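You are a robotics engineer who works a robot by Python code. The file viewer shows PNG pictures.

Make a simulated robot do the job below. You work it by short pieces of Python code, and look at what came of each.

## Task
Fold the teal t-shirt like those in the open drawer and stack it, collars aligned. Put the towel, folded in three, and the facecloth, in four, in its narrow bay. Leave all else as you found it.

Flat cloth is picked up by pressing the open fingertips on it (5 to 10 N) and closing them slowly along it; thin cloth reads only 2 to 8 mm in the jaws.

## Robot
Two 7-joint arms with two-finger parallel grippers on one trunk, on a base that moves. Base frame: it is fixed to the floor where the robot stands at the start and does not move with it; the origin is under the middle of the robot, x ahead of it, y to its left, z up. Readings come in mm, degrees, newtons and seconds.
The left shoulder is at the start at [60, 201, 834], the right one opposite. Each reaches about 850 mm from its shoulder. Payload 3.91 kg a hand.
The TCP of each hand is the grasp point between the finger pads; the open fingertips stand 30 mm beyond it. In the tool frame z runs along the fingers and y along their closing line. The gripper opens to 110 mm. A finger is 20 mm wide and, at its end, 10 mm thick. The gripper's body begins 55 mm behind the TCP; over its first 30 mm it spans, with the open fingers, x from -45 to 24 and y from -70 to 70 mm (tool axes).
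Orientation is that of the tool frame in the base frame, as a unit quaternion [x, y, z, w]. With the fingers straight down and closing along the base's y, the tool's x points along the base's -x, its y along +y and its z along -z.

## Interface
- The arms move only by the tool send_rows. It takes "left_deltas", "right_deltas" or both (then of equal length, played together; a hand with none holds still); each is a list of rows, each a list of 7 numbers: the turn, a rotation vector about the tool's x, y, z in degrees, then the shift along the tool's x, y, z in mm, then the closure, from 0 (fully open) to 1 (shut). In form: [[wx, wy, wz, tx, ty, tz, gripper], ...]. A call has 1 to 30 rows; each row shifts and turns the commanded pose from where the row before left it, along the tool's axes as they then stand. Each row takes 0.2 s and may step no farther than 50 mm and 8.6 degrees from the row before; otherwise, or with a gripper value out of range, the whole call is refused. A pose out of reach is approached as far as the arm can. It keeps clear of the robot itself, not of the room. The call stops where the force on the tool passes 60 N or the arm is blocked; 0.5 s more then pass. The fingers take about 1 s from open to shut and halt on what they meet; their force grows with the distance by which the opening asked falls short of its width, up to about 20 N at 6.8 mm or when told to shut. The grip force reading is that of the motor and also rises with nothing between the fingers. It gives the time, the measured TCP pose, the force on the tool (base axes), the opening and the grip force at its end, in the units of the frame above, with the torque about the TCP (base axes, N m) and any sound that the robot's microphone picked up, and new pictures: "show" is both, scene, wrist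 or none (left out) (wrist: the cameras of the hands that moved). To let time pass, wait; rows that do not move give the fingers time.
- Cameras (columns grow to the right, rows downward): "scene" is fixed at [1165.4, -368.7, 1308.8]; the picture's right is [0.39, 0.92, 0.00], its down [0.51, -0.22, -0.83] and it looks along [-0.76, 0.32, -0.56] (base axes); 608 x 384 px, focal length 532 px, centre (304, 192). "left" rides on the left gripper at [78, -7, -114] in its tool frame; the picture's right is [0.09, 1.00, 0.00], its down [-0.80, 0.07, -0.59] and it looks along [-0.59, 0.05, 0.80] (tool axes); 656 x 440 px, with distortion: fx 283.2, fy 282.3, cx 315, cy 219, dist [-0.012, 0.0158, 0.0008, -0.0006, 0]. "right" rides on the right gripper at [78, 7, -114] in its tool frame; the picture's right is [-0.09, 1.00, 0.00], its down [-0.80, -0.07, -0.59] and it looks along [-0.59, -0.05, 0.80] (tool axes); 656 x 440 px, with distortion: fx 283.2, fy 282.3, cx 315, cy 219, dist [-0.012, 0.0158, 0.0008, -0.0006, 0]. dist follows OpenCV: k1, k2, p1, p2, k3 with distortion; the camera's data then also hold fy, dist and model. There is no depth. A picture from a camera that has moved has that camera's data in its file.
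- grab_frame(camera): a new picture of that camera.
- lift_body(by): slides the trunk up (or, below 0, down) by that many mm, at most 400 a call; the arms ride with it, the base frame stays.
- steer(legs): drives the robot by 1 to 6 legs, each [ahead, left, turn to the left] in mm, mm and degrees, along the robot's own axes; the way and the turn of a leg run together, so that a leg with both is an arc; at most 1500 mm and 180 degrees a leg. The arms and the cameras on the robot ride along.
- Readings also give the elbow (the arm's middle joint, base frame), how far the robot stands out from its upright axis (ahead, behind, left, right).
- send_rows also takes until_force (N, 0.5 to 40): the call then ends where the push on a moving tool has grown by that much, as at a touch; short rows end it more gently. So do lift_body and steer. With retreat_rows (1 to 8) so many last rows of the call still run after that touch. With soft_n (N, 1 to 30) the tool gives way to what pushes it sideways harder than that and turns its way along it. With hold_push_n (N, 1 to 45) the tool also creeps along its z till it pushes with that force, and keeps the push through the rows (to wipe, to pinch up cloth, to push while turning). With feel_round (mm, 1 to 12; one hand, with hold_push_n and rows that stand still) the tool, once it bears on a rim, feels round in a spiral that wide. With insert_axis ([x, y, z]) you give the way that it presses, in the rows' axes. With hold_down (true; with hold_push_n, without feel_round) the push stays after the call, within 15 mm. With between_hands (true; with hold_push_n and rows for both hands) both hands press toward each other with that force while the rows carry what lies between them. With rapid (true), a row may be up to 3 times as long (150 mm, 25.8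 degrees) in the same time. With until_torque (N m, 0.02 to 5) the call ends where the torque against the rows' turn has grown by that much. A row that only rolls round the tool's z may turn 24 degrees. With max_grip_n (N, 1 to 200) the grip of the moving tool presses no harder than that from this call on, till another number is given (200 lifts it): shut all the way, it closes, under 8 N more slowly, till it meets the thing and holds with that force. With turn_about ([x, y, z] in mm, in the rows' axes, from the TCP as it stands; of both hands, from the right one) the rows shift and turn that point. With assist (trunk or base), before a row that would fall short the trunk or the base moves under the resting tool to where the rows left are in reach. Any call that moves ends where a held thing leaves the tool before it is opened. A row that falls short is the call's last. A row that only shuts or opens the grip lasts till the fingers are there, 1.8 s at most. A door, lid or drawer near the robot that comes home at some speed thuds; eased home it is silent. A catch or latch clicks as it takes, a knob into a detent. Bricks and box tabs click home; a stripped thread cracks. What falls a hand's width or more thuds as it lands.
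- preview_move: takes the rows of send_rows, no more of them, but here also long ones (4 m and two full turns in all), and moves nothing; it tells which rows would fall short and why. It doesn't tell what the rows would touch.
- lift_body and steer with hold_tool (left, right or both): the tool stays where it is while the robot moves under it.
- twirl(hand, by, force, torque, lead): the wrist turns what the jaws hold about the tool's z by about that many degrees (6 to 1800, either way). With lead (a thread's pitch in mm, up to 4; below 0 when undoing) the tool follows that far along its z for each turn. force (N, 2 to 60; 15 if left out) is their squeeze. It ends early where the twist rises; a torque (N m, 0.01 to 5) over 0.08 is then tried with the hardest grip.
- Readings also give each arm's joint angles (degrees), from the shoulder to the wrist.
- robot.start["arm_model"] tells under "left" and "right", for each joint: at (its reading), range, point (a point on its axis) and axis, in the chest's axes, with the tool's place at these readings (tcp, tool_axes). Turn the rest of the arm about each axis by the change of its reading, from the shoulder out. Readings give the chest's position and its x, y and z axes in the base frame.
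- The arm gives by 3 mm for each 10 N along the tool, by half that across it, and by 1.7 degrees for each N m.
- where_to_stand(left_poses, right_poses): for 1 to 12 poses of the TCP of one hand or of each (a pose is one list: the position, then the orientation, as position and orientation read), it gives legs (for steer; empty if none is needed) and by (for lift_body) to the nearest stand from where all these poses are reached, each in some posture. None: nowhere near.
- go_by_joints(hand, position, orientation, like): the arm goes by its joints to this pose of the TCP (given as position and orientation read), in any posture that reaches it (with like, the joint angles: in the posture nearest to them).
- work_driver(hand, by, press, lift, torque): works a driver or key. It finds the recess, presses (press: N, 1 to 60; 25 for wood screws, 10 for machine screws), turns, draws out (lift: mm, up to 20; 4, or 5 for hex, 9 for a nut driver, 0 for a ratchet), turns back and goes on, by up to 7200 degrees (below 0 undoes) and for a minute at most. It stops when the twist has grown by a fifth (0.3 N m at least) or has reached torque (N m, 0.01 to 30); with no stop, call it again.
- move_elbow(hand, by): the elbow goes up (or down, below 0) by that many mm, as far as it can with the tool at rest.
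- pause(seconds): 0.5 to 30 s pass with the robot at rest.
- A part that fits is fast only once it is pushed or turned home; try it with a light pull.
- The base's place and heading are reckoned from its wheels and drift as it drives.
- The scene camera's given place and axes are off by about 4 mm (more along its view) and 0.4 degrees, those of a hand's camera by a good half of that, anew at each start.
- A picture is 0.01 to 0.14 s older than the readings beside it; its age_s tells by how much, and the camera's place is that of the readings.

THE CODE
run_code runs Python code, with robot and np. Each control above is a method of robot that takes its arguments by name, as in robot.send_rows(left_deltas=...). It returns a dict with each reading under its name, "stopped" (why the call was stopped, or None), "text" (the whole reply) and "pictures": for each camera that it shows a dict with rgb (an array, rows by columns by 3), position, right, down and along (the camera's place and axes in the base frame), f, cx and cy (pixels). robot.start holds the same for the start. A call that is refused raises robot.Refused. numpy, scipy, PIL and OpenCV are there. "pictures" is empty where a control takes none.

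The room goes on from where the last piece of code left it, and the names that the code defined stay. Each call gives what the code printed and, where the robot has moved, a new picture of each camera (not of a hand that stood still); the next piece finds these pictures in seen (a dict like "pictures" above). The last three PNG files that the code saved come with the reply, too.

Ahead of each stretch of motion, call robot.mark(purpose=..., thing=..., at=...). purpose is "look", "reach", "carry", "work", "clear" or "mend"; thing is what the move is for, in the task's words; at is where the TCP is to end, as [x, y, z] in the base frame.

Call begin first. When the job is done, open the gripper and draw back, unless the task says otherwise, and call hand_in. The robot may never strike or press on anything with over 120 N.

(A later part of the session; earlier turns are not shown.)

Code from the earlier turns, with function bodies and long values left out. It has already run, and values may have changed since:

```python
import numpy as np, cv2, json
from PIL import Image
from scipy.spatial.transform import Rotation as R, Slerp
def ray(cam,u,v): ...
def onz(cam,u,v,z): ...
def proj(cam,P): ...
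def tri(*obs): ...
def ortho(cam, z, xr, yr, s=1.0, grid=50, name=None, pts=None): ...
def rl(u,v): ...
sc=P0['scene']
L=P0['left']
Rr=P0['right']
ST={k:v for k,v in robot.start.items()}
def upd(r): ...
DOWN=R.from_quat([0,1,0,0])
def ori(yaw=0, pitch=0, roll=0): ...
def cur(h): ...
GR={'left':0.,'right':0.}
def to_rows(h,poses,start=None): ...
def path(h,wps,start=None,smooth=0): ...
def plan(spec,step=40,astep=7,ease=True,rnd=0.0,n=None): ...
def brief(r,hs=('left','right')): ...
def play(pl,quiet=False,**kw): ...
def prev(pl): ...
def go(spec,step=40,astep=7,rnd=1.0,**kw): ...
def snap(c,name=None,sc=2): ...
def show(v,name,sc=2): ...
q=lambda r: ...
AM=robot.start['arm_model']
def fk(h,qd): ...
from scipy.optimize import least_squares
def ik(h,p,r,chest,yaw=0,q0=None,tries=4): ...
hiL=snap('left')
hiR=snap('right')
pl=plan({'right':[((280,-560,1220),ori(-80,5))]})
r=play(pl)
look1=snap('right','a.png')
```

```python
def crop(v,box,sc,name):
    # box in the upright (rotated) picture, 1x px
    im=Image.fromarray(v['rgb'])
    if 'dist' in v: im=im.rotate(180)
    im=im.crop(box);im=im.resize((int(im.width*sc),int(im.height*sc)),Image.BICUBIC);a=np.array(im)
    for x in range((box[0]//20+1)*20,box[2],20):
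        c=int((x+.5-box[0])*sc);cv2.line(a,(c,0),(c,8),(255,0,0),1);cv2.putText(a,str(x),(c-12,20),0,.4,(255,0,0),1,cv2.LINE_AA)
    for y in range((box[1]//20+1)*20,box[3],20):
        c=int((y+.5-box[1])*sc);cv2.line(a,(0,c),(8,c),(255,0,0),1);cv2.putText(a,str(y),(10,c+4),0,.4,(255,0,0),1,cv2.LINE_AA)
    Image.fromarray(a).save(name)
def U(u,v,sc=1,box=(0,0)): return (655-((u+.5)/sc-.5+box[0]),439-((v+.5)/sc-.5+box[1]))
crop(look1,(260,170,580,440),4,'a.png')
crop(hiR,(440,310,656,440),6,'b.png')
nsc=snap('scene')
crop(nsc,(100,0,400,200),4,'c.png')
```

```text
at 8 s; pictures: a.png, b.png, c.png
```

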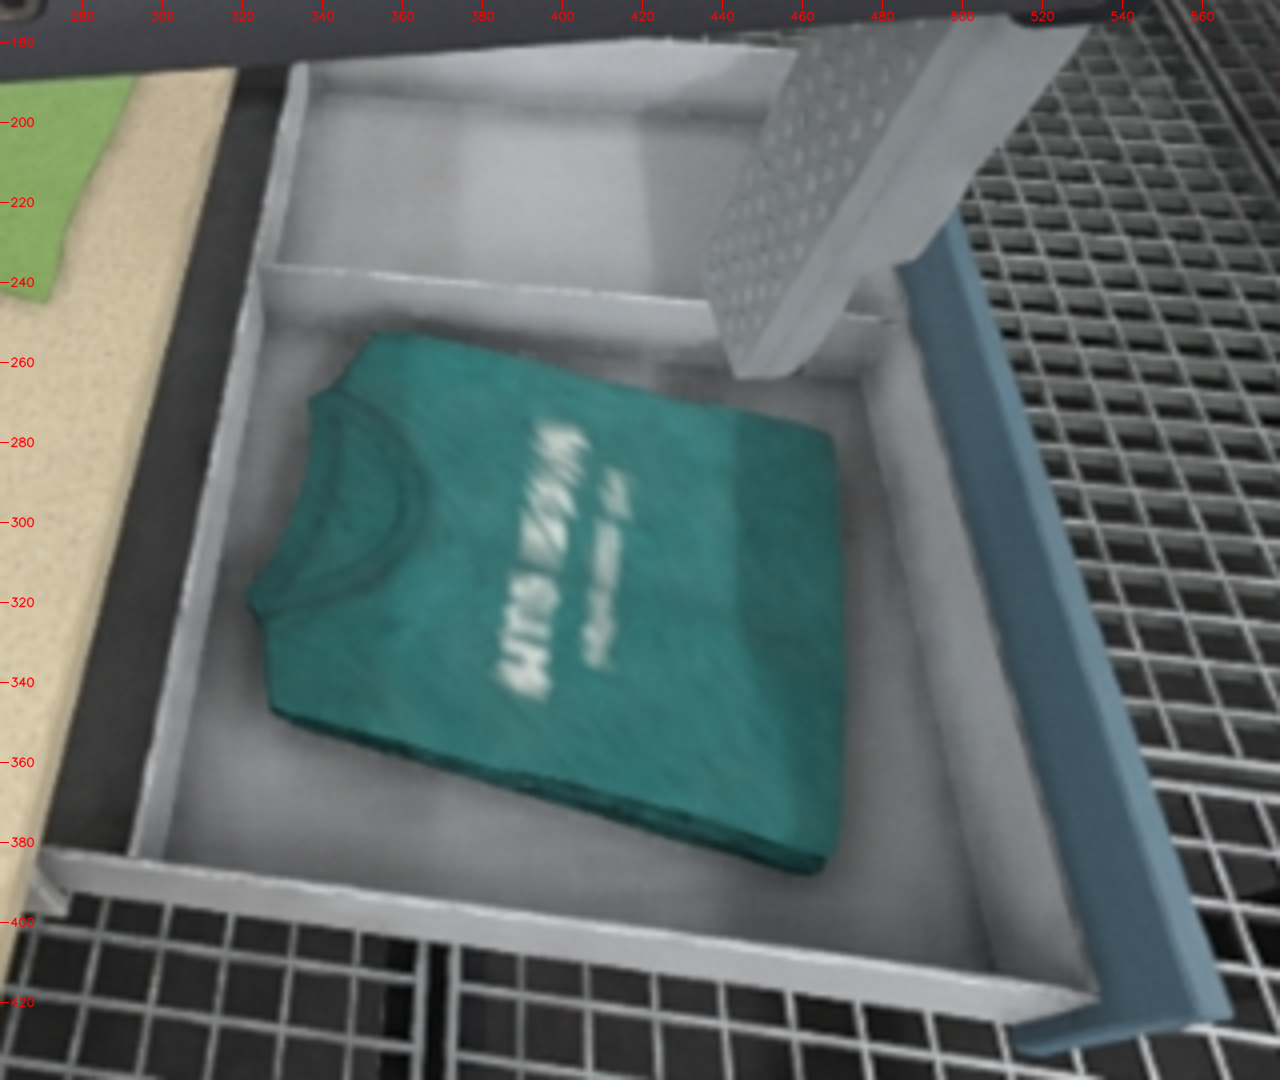

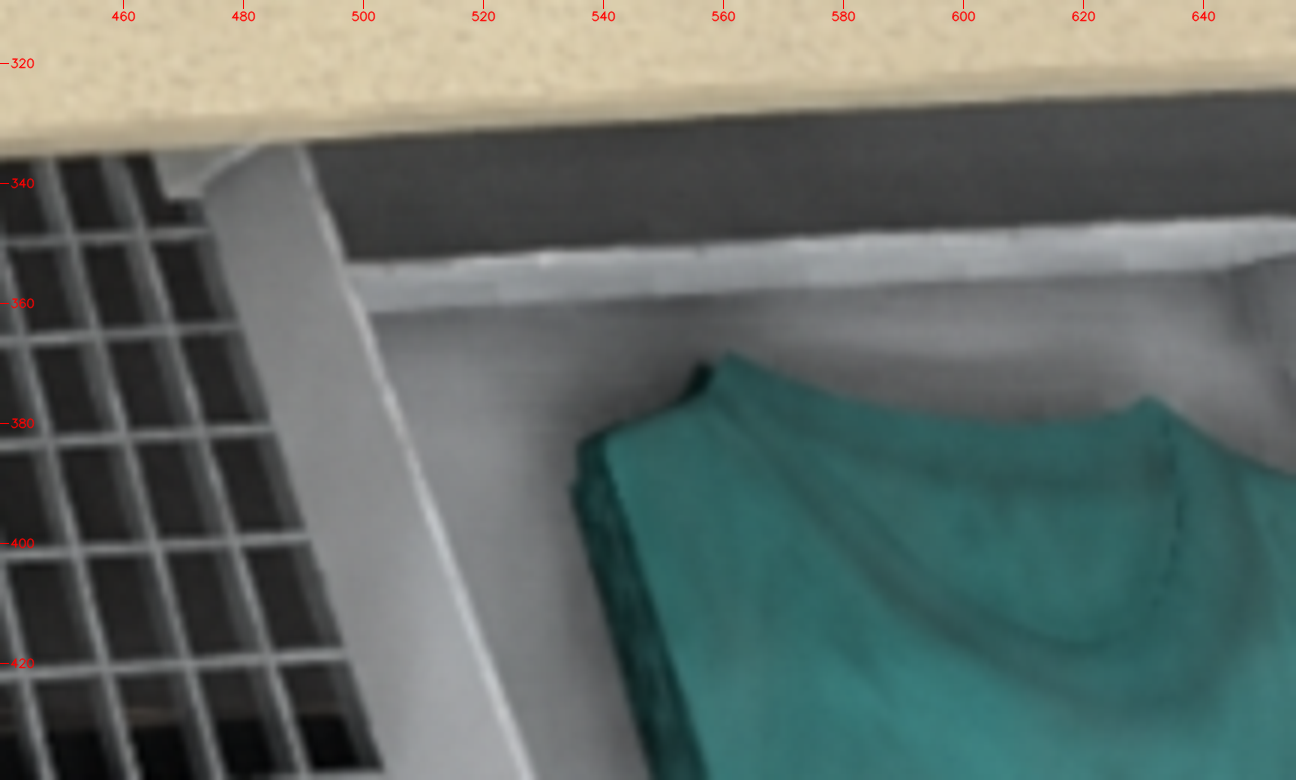

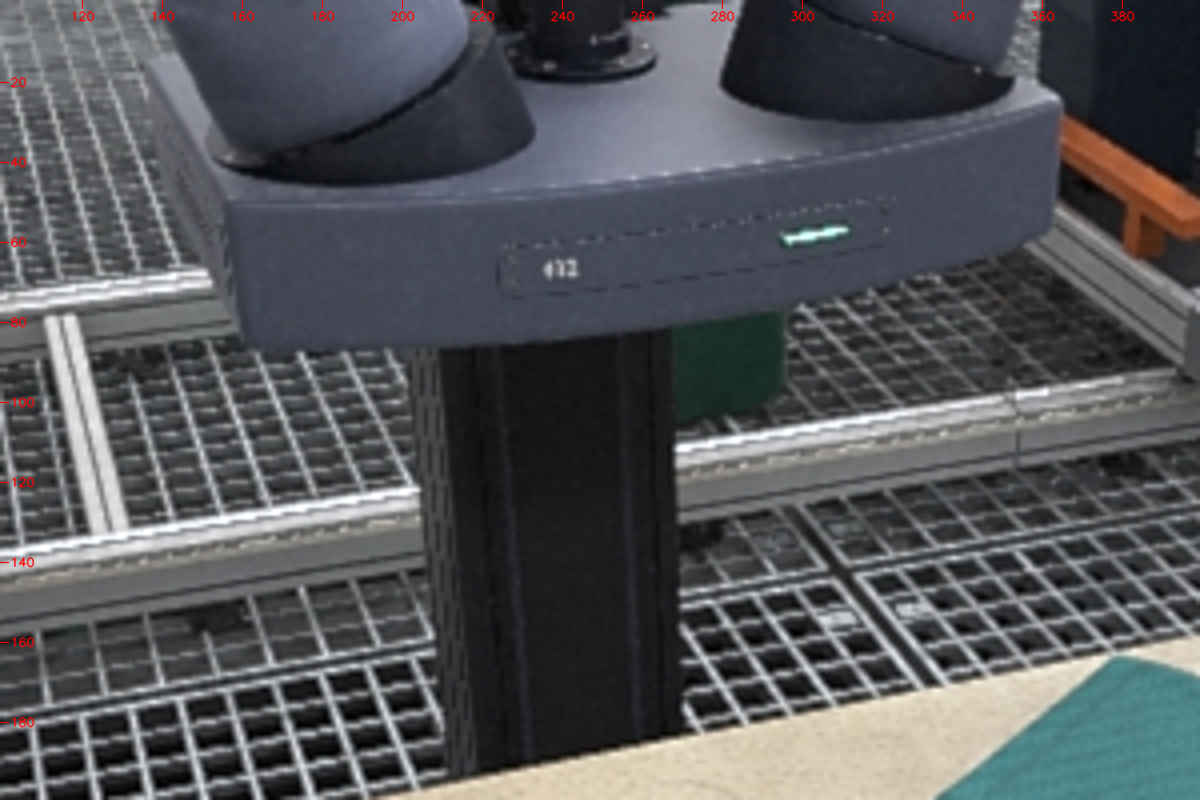

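```python
A=lambda u,v:(look1,*U(u,v,4,(260,170)))
B=lambda u,v:(hiR,*U(u,v,6,(440,310)))
print('collar L',tri(A(247,600),B(730,352)))
print('collar R',tri(A(310,399),B(1150,397)))
print('shoulder L',tri(A(270,704),B(604,437)))
print('rim corner',tri(A(130,854),B(347,263)))
# chest: same features at two trunk heights
sc2=dict(nsc);sc2['position']=nsc['position']-np.array([0,0,290.3])
C=lambda u,v:((u+.5)/4-.5+100,(v+.5)/4-.5)
print('chest R top',tri((sc,175,178),(sc2,*C(228,202))))
print('chest L top',tri((sc,356,141),(sc2,*C(1063,100))))
print('led',tri((sc,303,176.5),(sc2,*C(815,235))))
def onx(cam,u,v,x):
    o,d=ray(cam,u,v);return (o+d*(x-o[0])/d[0]).round()
print('chest bottom',onx(nsc,*C(248,348),130),onx(nsc,*C(1055,232),130))
for x in (-150,-100,-50,0): print('column',onx(nsc,*C(445,500),x),onx(nsc,*C(675,500),x))
```

```text
collar L (array([ 350.3, -737.7,  660.8]), [5.6, 5.6])
collar R (array([ 327. , -889.6,  646.2]), [5.7, 5.7])
shoulder L (array([ 328.7, -679.2,  659.5]), [4.8, 4.8])
rim corner (array([ 385.5, -589.9,  701.6]), [4.8, 4.8])
chest R top (array([ 133.3, -242.1,  673.9]), [1.9, 1.9])
chest L top (array([132.3, 211.8, 670.3]), [2.4, 2.4])
led (array([176. ,  47.3, 631.3]), [0.5, 0.5])
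chest bottom [ 130. -241.  888.] [130. 216. 884.]
column [-150.  -91.  645.] [-150.   75.  612.]
column [-100. -102.  670.] [-100.   58.  638.]
column [ -50. -112.  695.] [-50.  42. 665.]
column [   0. -123.  720.] [  0.  25. 691.]
at 8 s; pictures: none, as the robot has not moved
```

```python
ortho(look1,655,(-150,500),(-1450,-500),s=1.3,grid=50,name='a.png')
ortho(look1,700,(-150,500),(-1450,-500),s=1.3,grid=50,name='b.png')
ortho(hiR,802,(350,1400),(-1500,450),s=.7,grid=100,name='c.png');
```

```text
at 8 s; pictures: a.png, b.png, c.png
```

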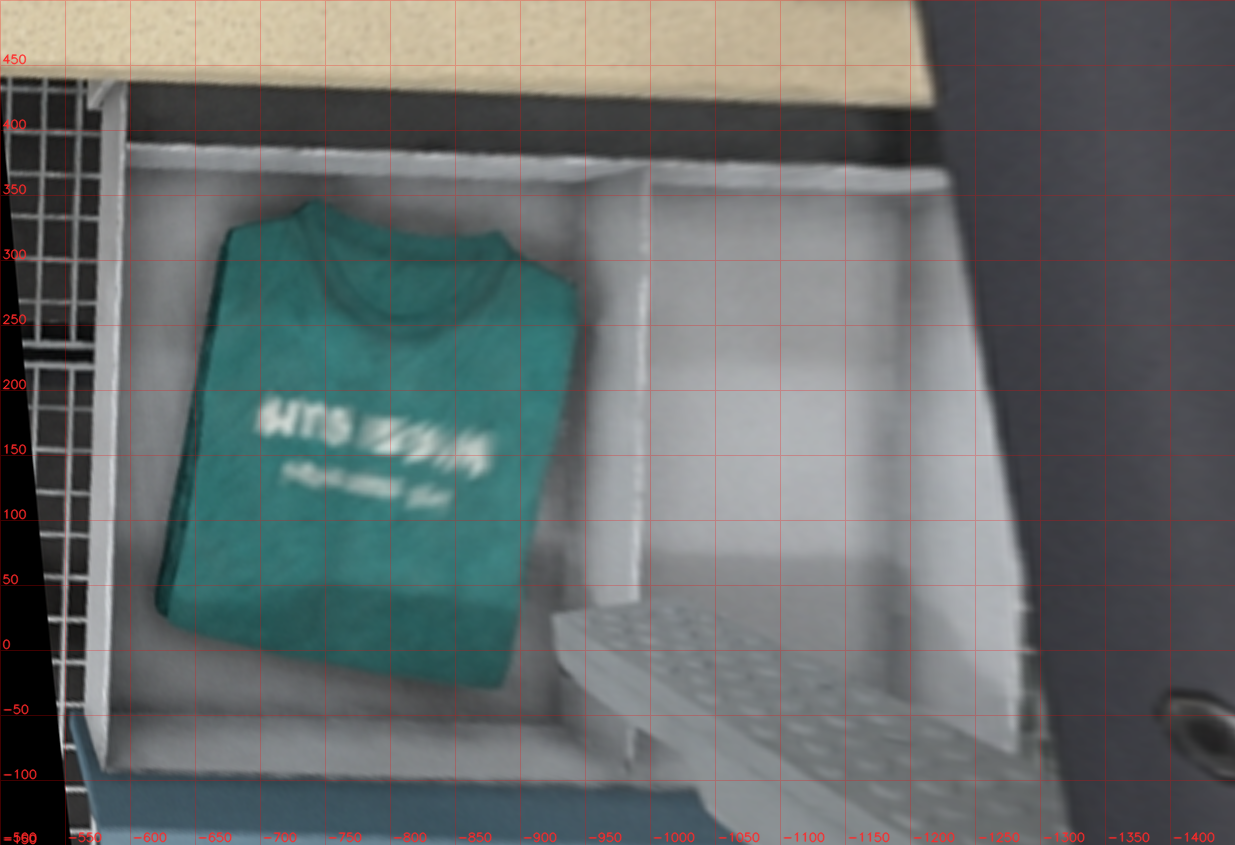

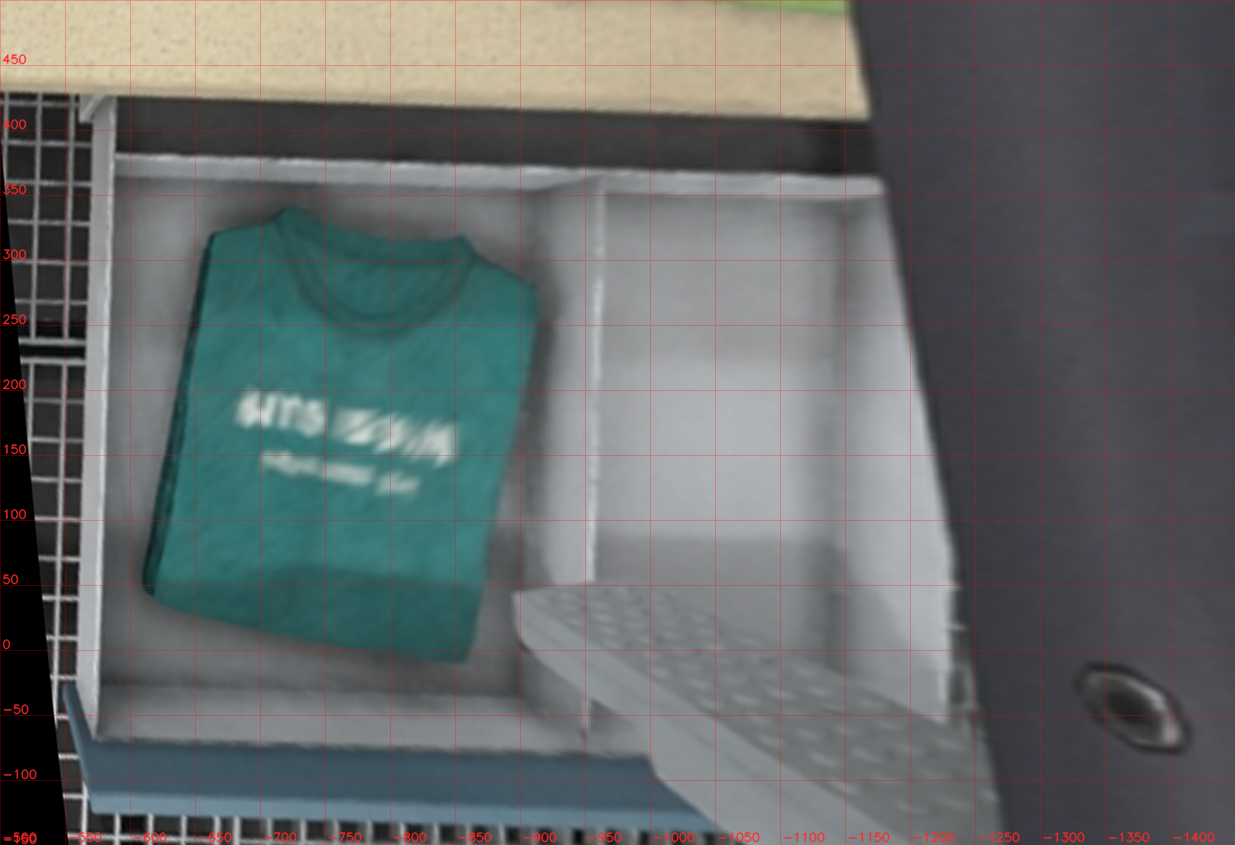

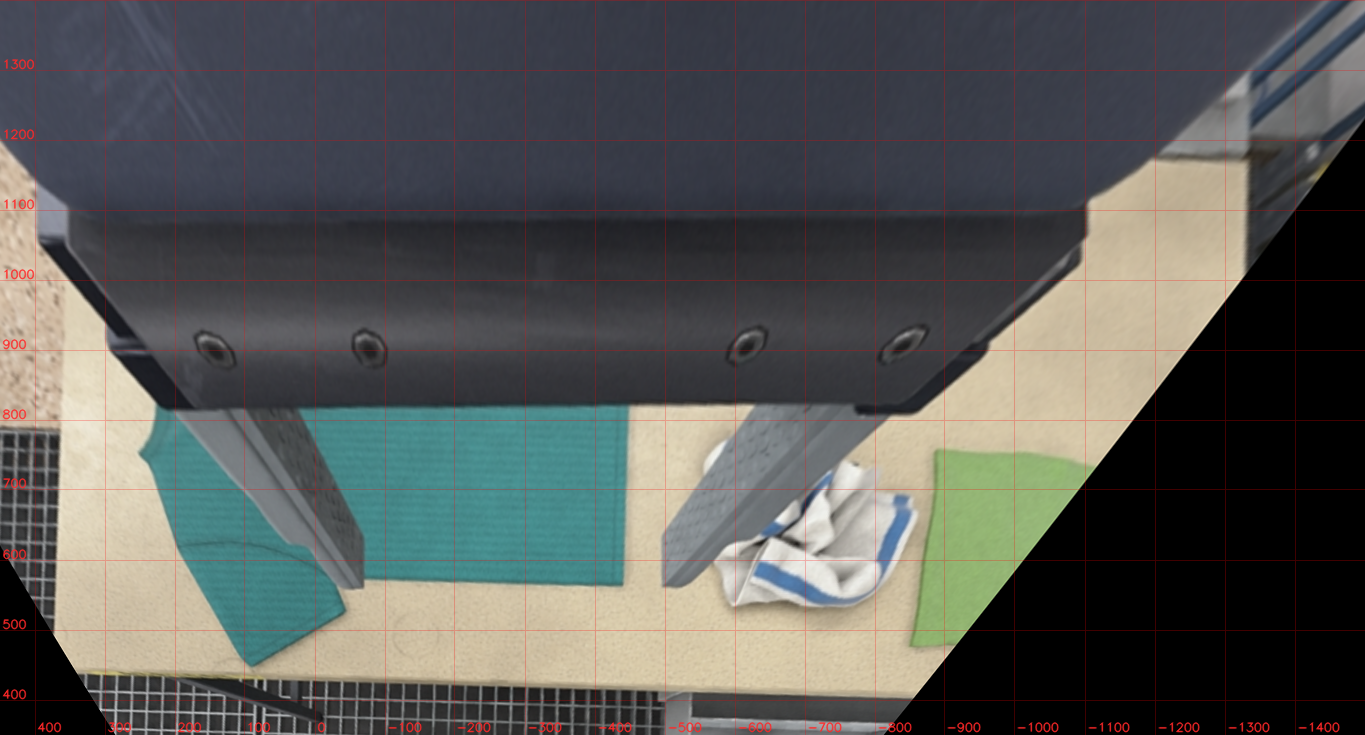

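```python
def tealness(rgb):
    a=cv2.GaussianBlur(rgb.astype(np.float32),(0,0),0.6)
    return (a[...,1]-a[...,0])
def contour_pts(cam,thr=None):
    t=tealness(cam['rgb']);k=4
    tt=cv2.resize(t,None,fx=k,fy=k,interpolation=cv2.INTER_CUBIC)
    hi=np.median(t[t>35]) ;thr=thr or (hi-12)/2
    m=(tt>thr).astype(np.uint8)
    cs,_=cv2.findContours(m,cv2.RETR_EXTERNAL,cv2.CHAIN_APPROX_NONE)
    return (np.vstack([c[:,0,:] for c in cs if len(c)>200])+.5)/k-.5
def corner(cam,P,a,b,lo=6,hi=70,tol=16):
    # corner P (xy), edges toward a and b
    pts=contour_pts(cam);W=np.array([onz(cam,u,v,802)[:2] for u,v in pts[::2]]);pts=pts[::2]
    Ls=[]
    for e in(a,b):
        d=np.array(e,float)-P;Ln=np.linalg.norm(d);d/=Ln;n=np.array([-d[1],d[0]])
        t=(W-P)@d;o=(W-P)@n;m=(t>lo+10)&(t<min(hi,Ln-12))&(abs(o)<tol)
        if m.sum()<8: return None
        c=np.polyfit(t[m],o[m],1);Ls.append((P+n*c[1],d+n*c[0]))
    s_=np.linalg.solve(np.stack([Ls[0][1],-Ls[1][1]],1),Ls[1][0]-Ls[0][0]);X=Ls[0][0]+s_[0]*Ls[0][1]
    return X
tip=np.array([444,94.]);low=np.array([521,-40.]);pit=np.array([571,-23.]);hemN=np.array([557,-443.]);sh=np.array([617,198.]);hemF=np.array([1045,-462.])
views={'sc':sc,'L0':L,'R0':Rr,'hiL':hiL,'hiR':hiR}
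obs={}
for n,c in views.items():
    for f,(P,a,b,h_) in {'tip':(tip,low,sh,130),'low':(low,tip,pit,100),'hemN':(hemN,pit,hemF,160)}.items():
        X=corner(c,P,a,b,hi=h_)
        print(n,f,None if X is None else X.round(1))
        if X is not None: obs[(n,f)]=proj(c,[*X,802])[0]
crop(hiL,(200,170,656,400),2.8,'a.png');crop(hiR,(100,170,656,360),2.3,'b.png');crop(look1,(40,180,330,440),4,'c.png')
```

```text
sc tip [436.1  94. ]
sc low [515.8 -46. ]
sc hemN [ 551.8 -446.3]
L0 tip [442.2 104.2]
L0 low [537.9 -52.7]
L0 hemN None
R0 tip [446.8  88.5]
R0 low [527.  -48.8]
R0 hemN None
hiL tip [444.9 104.3]
hiL low [525.2 -35.4]
hiL hemN [ 561.1 -430.7]
hiR tip [444.2  96.2]
hiR low [526. -44.]
hiR hemN [ 563.3 -440.3]
at 8 s; pictures: a.png, b.png, c.png
```

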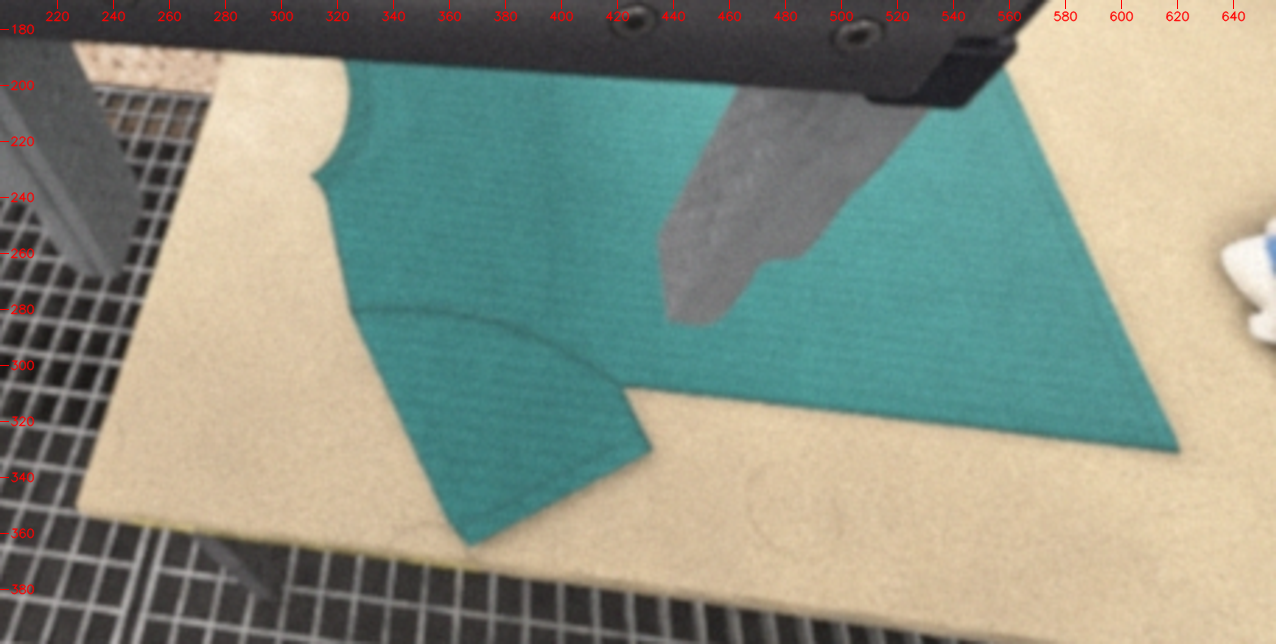

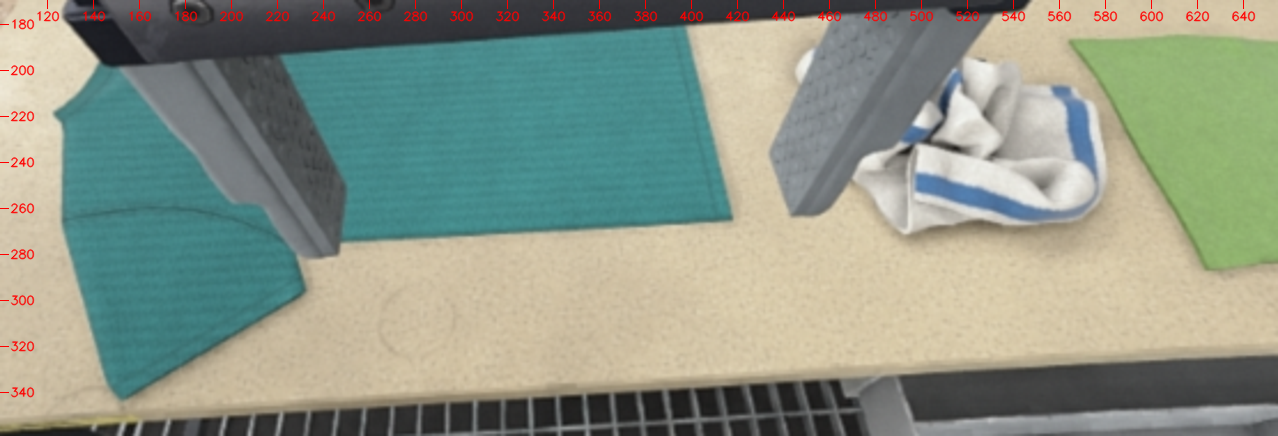

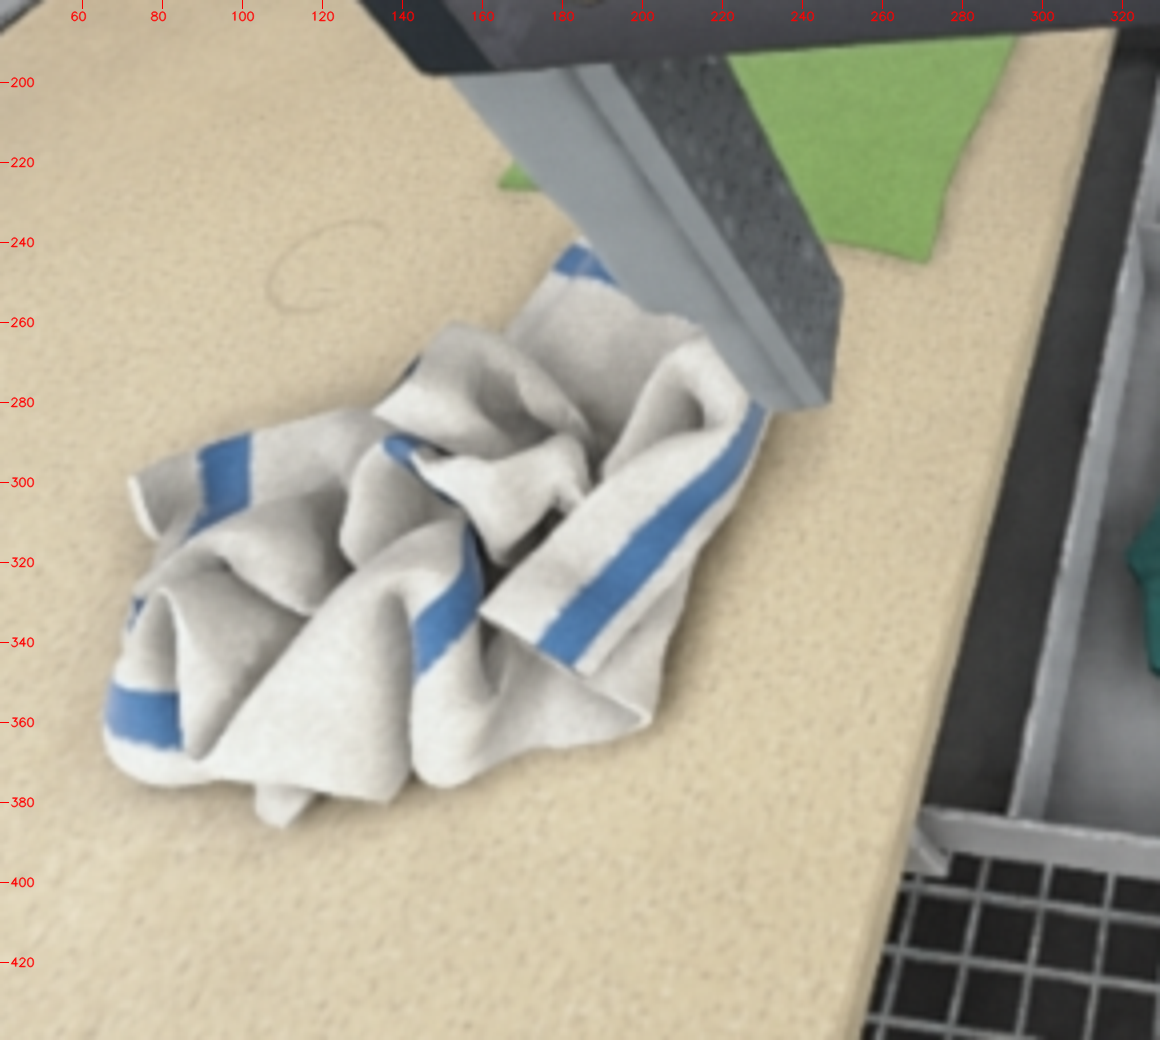

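```python
views['look1']=look1
for k in [('L0','low'),('R0','low'),('R0','tip')]: obs.pop(k,None)
HL=lambda u,v:U(u,v,2.8,(200,170));HR=lambda u,v:U(u,v,2.3,(100,170));LK=lambda u,v:U(u,v,4,(40,180))
obs.update({('L0','low'):rl(983,541),('sc','col'):(577.8,240.5),('hiL','col'):HL(310,175),('hiR','col'):HR(53,113),('R0','col'):rl(19,228),
 ('sc','sh'):(487,200.3),('hiL','sh'):HL(353,314),('hiR','sh'):HR(63,219),('L0','sh'):rl(635,405),
 ('sc','pit'):(355,216.3),('hiL','pit'):HL(623,388),
 ('sc','tc'):(505.5,138),('hiL','tc'):HL(77,511),('L0','tc'):rl(305,598),
 ('hiR','g1'):HR(1207,269),('look1','g1'):LK(928,263),('hiR','g2'):HR(1069,40),('look1','g2'):LK(498,187),
 ('look1','cL'):A(247,600)[1:],('hiR','cL'):B(730,352)[1:],('look1','cR'):A(310,399)[1:],('hiR','cR'):B(1150,397)[1:],
 ('look1','sL'):A(270,704)[1:],('hiR','sL'):B(604,437)[1:],('look1','rim'):A(130,854)[1:],('hiR','rim'):B(347,263)[1:],
 ('look1','t1'):LK(478,609),('hiR','t1'):HR(917,148),('look1','t2'):LK(651,719),('hiR','t2'):HR(906,235)})
grp={'sc':'scene','L0':'left','hiL':'left','R0':'right','hiR':'right','look1':'right'}
def corr(cam,x):
    M=np.stack([cam['right'],cam['down'],cam['along']],1);M2=M@R.from_rotvec(np.radians(x[:3])).as_matrix()
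    c=dict(cam);c['position']=cam['position']+M@x[3:6];c['right'],c['down'],c['along']=M2.T;return c
feats=sorted({f for _,f in obs});flat=['tip','low','hemN','col','sh','pit','g1','g2']
X0=np.array([tri(*[(views[n],*uv) for (n,f2),uv in obs.items() if f2==f])[0] for f in feats])
gi={'scene':0,'left':1,'right':2}
def res(x):
    cs=x[:18].reshape(3,6);X=x[19:].reshape(-1,3);r=[]
    for (n,f),uv in obs.items(): r+=list((proj(corr(views[n],cs[gi[grp[n]]]),X[feats.index(f)])[0]-uv)/0.7)
    r+=list(cs[0]/np.array([.4,.4,.4,4,4,6]))+list((cs[1:]/np.array([.25,.25,.25,2,2,3])).ravel())
    r+=[(X[feats.index(f),2]-x[18])/1.5 for f in flat]+[(X[feats.index('tc'),2]-x[18]+3)/2]
    return np.array(r)
so=least_squares(res,np.r_[np.zeros(18),802,X0.ravel()],loss='soft_l1')
CAL={k:so.x[:18].reshape(3,6)[i] for k,i in gi.items()}
print({k:v.round(2) for k,v in CAL.items()},so.x[18])
for f,X in zip(feats,so.x[19:].reshape(-1,3)): print(f,X.round(1))
print(np.round(res(so.x)[:2*len(obs)]*.7,1))
```

```text
{'scene': array([-0.05,  0.47, -0.21,  3.  ,  3.42,  4.01]), 'left': array([-0.02, -0.13,  0.06,  0.03,  0.55, -1.34]), 'right': array([ 0.1 ,  0.19,  0.3 ,  1.51, -1.24, -1.81])} 799.9100616857157
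cL [ 351.8 -737.2  651.9]
cR [ 328.4 -893.1  633.4]
col [756.  261.2 799. ]
g1 [ 472.4 -844.7  799.9]
g2 [ 752.5 -880.9  800. ]
hemN [ 560.9 -435.7  800.2]
low [524.7 -38.6 800.5]
pit [573.3 -19.9 799.6]
rim [ 386.9 -587.   696.9]
sL [ 329.8 -677.5  652. ]
sh [619.7 203.2 800.6]
t1 [ 604.7 -618.2  839.6]
t2 [ 527.8 -589.   807.7]
tc [449.9 388.2 796.1]
tip [443.4 103.1 799.8]
[ 0.5 -0.2  0.2  0.2  0.   0.2 -0.1  0.3  0.  -1.1 -0.6 -0.5 -0.2 -0.1
 -0.3 -0.1 -0.  -0.2  0.2  0.   0.2  0.2 -0.4  0.1  0.5  0.  -0.2  0.2
  0.2  0.3  0.1  0.   0.3  1.  -0.1 -0.5 -0.3 -0.4 -0.2 -0.1  0.2  0.2
 -0.1 -0.2 -0.1  1.8  0.1 -0.3  0.  -0.4  0.4  0.2  0.2  0.3 -0.3  0.
  0.6  0.1  0.  -0.4  0.5  0.1  0.  -0.3  0.2  0.   0.  -0.2  0.3  0.1
  0.  -0.3 -0.5 -0.3 -0.   1.9 -0.3 -0.2 -0.   0.5]
at 8 s; pictures: none, as the robot has not moved
```

```python
def fix(v,name): return corr(v,CAL[name])
def snap(c,name=None,sc=2):
    v=fix(robot.grab_frame(camera=c)['pictures'][c],c)
    if name: show(v,name,sc)
    return v
V={n:fix(c,grp[n]) for n,c in views.items()}
ortho(V['look1'],643,(-100,420),(-1020,-560),s=2,grid=50,name='a.png')
ims=[ortho(V[n],800,(400,1250),(-500,420),s=1.2,grid=0) for n in ('sc','R0','L0','hiL')]
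def tm(im):
    a=im.astype(int);return (a[...,1]-a[...,0]>25)&(a[...,2]-a[...,0]>15)
M=np.zeros_like(ims[0]);
for im in ims[::-1]: M[tm(im)]=im[tm(im)]
Image.fromarray(M).save('b.png')
for nm,uv in {'colF':rl(122,137),'colN':rl(19,228)}.items(): print(nm,onz(V['R0'],*uv,800).round(1))
print('hemF',onz(V['L0'],*rl(1250,160),800).round(1))
print('table far',onz(V['L0'],*rl(1300,108),797).round(1),onz(V['hiL'],*U(960,224,1.5),797).round(1))
```

```text
colF [908.7 253.3 800. ]
colN [753.3 258.4 800. ]
hemF [1047.5 -453.2  800. ]
table far [1189.7 -579.5  797. ] [1185.5 -791.6  797. ]
at 8 s; pictures: a.png, b.png
```

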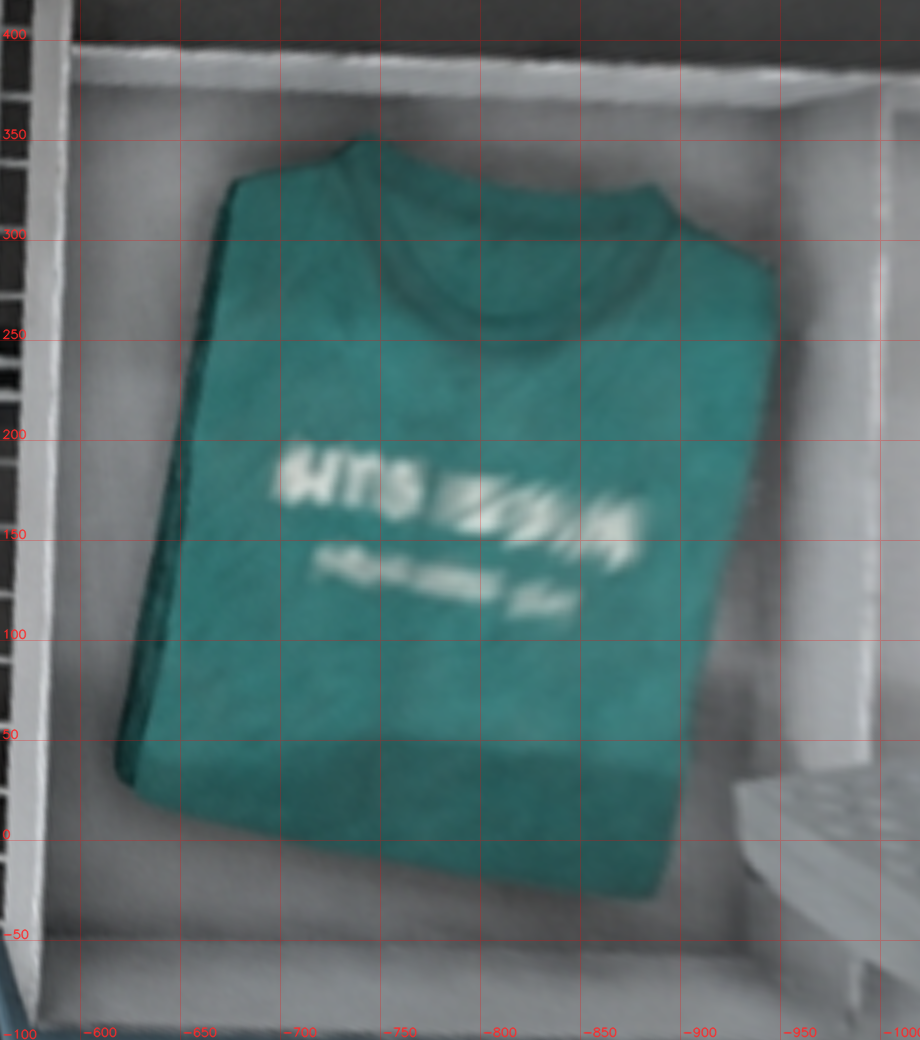

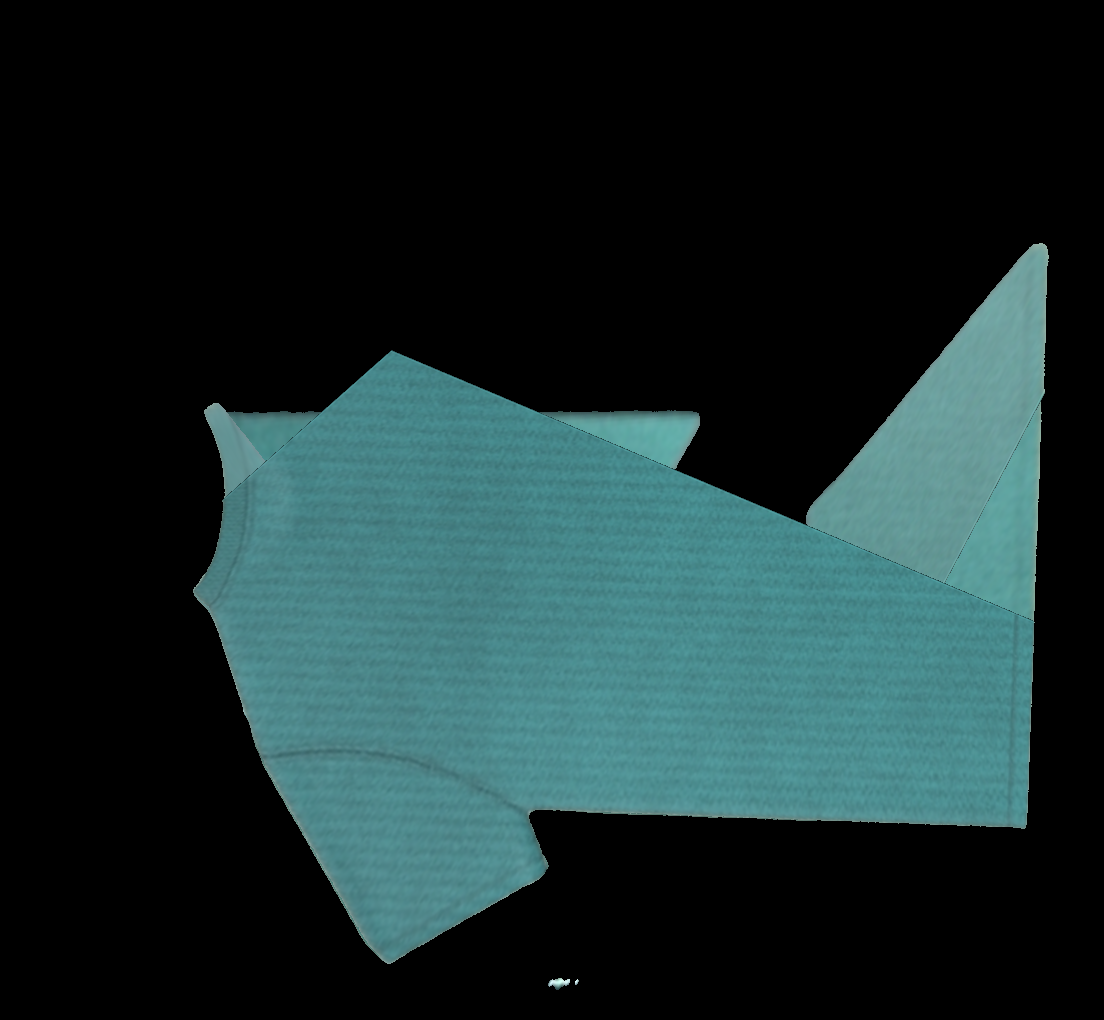

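```python
TZ=797.
O=np.array([804,-444.5]);AX=np.array([.0398,.9992]);BX=np.array([.9992,-.0398])
def S(a,b,z): return np.r_[O+a*AX+b*BX,z]
for base in ([215,-150],[230,-160]):
  ch=np.array([*base,1124.])
  print(base)
  for h,p,r in [('left',S(503,-350,827),ori(30)),('left',S(503,-137,1020),ori(-2)),('left',S(503,80,835),ori(-34)),('right',S(40,-232,827),ori(-2)),('right',S(40,-40,835),ori(-2)),('right',S(40,-40,835),ori(-2,-20))]:
    print(h,p.round(),ik(h,p,r,ch,-2.3))
for base in ([440,-150],[460,-160]):
  ch=np.array([*base,1124.])
  print(base)
  for h,p,r in [('left',S(503,350,827),ori(-34)),('left',S(503,350,827),ori(-34,10)),('left',S(503,137,1020),ori(-2)),('left',S(503,-80,835),ori(30)),('right',S(40,232,827),ori(-2)),('right',S(40,40,835),ori(-2,20))]:
    print(h,p.round(),ik(h,p,r,ch,-2.3))
```

```text
[215, -150]
left [474.  72. 827.] (np.float64(0.0), array([ -9.,  51., -27., 142.,  -5., -13.,  28.]))
left [ 687.   64. 1020.] (np.float64(0.0), array([ -5.,  28.,  -5., 100., -22.,  54.,  14.]))
left [904.  55. 835.] (np.float64(0.0), array([  4.,  82.,  -5.,  30., -17.,  67., -30.]))
right [ 574. -395.  827.] (np.float64(0.0), array([ -6.,  50., -20., 120., -29.,  11.,  21.]))
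right [ 766. -403.  835.] (np.float64(0.0), array([  6.,  61.,  -0.,  77., -29.,  43.,  15.]))
right [ 766. -403.  835.] (np.float64(0.0), array([  7.,  72.,   2.,  54., -24.,  75.,   8.]))
[230, -160]
left [474.  72. 827.] (np.float64(0.0), array([ -5.,  51., -28., 144.,  -6., -16.,  26.]))
left [ 687.   64. 1020.] (np.float64(0.0), array([ -4.,  26.,  -6., 103., -22.,  53.,  13.]))
left [904.  55. 835.] (np.float64(0.0), array([  7.,  78.,   2.,  39., -24.,  63., -27.]))
right [ 574. -395.  827.] (np.float64(0.0), array([ -7.,  50., -20., 123., -38.,   8.,  32.]))
right [ 766. -403.  835.] (np.float64(0.0), array([  5.,  60.,  -1.,  81., -30.,  41.,  17.]))
right [ 766. -403.  835.] (np.float64(0.0), array([  6.,  70.,   2.,  59., -24.,  71.,  10.]))
[440, -150]
left [1174.   44.  827.] (np.float64(15.4), array([  3.,  95., -35.,   5.,  15.,  76., -34.]))
left [1174.   44.  827.] (np.float64(0.0), array([  7.,  90.,   5.,  15., -20.,  66., -34.]))
left [ 961.   53. 1020.] (np.float64(0.0), array([ -4.,  35.,  -3.,  89., -21.,  58.,  13.]))
left [744.  61. 835.] (np.float64(0.0), array([-13.,  49., -27., 135.,  -7.,  -2.,  34.]))
right [1037. -414.  827.] (np.float64(0.0), array([  8.,  68.,   1.,  62., -27.,  51.,  10.]))
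right [ 846. -406.  835.] (np.float64(0.0), array([ -8.,  51., -25., 124.,  -9., -15.,   1.]))
[460, -160]
left [1174.   44.  827.] (np.float64(2.5), array([  5.,  94.,  -6.,   5., -15.,  79., -34.]))
left [1174.   44.  827.] (np.float64(0.0), array([  9.,  82.,   6.,  32., -23.,  58., -31.]))
left [ 961.   53. 1020.] (np.float64(0.0), array([ -4.,  32.,  -4.,  94., -22.,  56.,  13.]))
left [744.  61. 835.] (np.float64(0.0), array([-11.,  49., -28., 138.,  -7.,  -6.,  31.]))
right [1037. -414.  827.] (np.float64(0.0), array([  7.,  66.,   0.,  69., -28.,  47.,  13.]))
right [ 846. -406.  835.] (np.float64(0.0), array([-10.,  51., -25., 128.,  -6., -19.,  -1.]))
at 8 s; pictures: none, as the robot has not moved
```

```python
def drive_to(x,y,hd,**kw):
    bx,by,bh=ST['robot x, y, heading'];d=R.from_euler('z',-bh,degrees=True).apply([x-bx,y-by,0])
    th=np.radians(hd-bh)
    if abs(th)>1e-4:
        M=np.array([[np.sin(th),-(1-np.cos(th))],[1-np.cos(th),np.sin(th)]])/th;d[:2]=np.linalg.solve(M,d[:2])
    r=upd(robot.steer(legs=[[float(d[0]),float(d[1]),float(hd-bh)]],**kw));print('base',r['robot x, y, heading'],r['stopped']);return r
G=lambda mm:1-mm/110.
robot.mark(purpose='reach',thing='teal t-shirt',at=[474,72,900])
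r=drive_to(235,-155,-2.3)
pl=plan({'left':[(S(503,-350,900),ori(30),G(46))],'right':[(S(40,-231,900),ori(-2.3),G(46))]},rnd=1)
prev(pl)
```

```text
base [232.0, -149.1, -1.9] None
every row is in reach
at 10 s; pictures: scene, right, left
```

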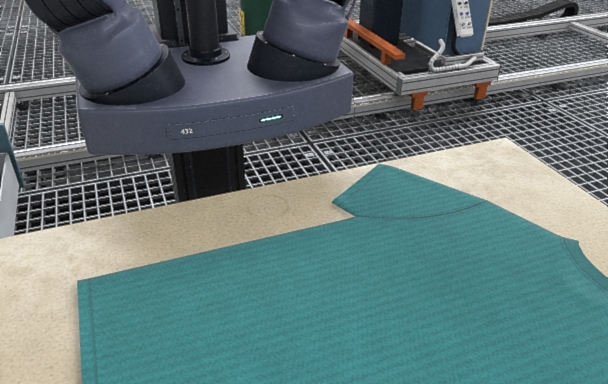

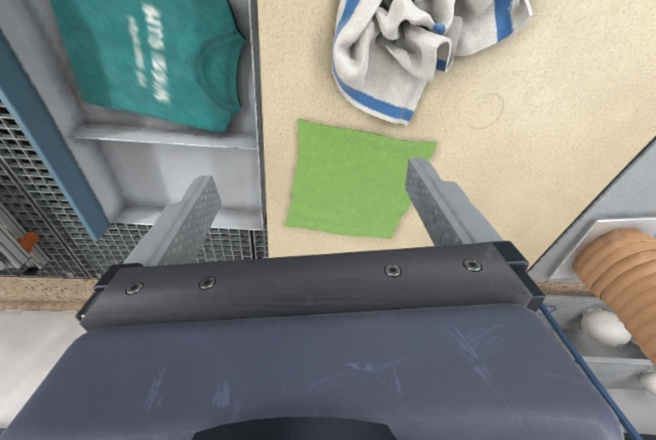

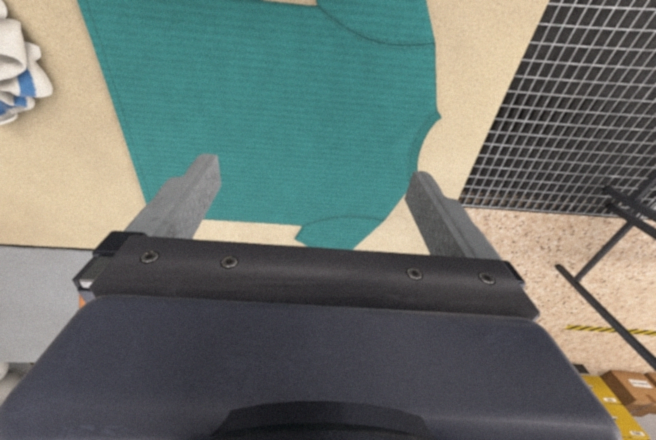

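```python
V['R2']=fix(seen['right'],'right');V['L2']=fix(seen['left'],'left')
r=play(pl)
vl=snap('left');vr=snap('right')
ortho(V['L2'],800,(550,1250),(-550,420),s=1.2,grid=50,name='a.png',pts=[S(0,243,0),S(415,247,0),S(394.5,295,0),S(640,210,0),S(640,-210,0),S(415,-247,0)])
ortho(vl,800,(400,620),(-60,220),s=3,grid=20,name='b.png',pts=[S(503,-350,0),(443.4,103.1),(524.7,-38.6)])
ortho(vr,800,(490,700),(-520,-260),s=3,grid=20,name='c.png',pts=[S(40,-231,0),S(-1,-243,0)]);
```

```text
t 14.4 stopped: None
  left [473.4, 72.5, 900.0] [-0.26, 0.966, -0.002, 0.002] F [0.1, -0.2, -0.4] gap 45.1 gf 0.1 J [-21.7, 31.3, -37.8, 149.5, -58.4, 0.9, 79.6] elb [466.0, 79.0, 1417.0]
  right [575.0, -395.6, 899.8] [0.02, 1.0, -0.002, -0.001] F [-0.1, 0.0, 0.2] gap 45.1 gf 0.1 J [-1.6, 33.1, -9.3, 126.8, -40.6, 23.6, 31.7] elb [465.0, -455.0, 1392.0]
at 14 s; pictures: scene, right, left, a.png, b.png, c.png
```

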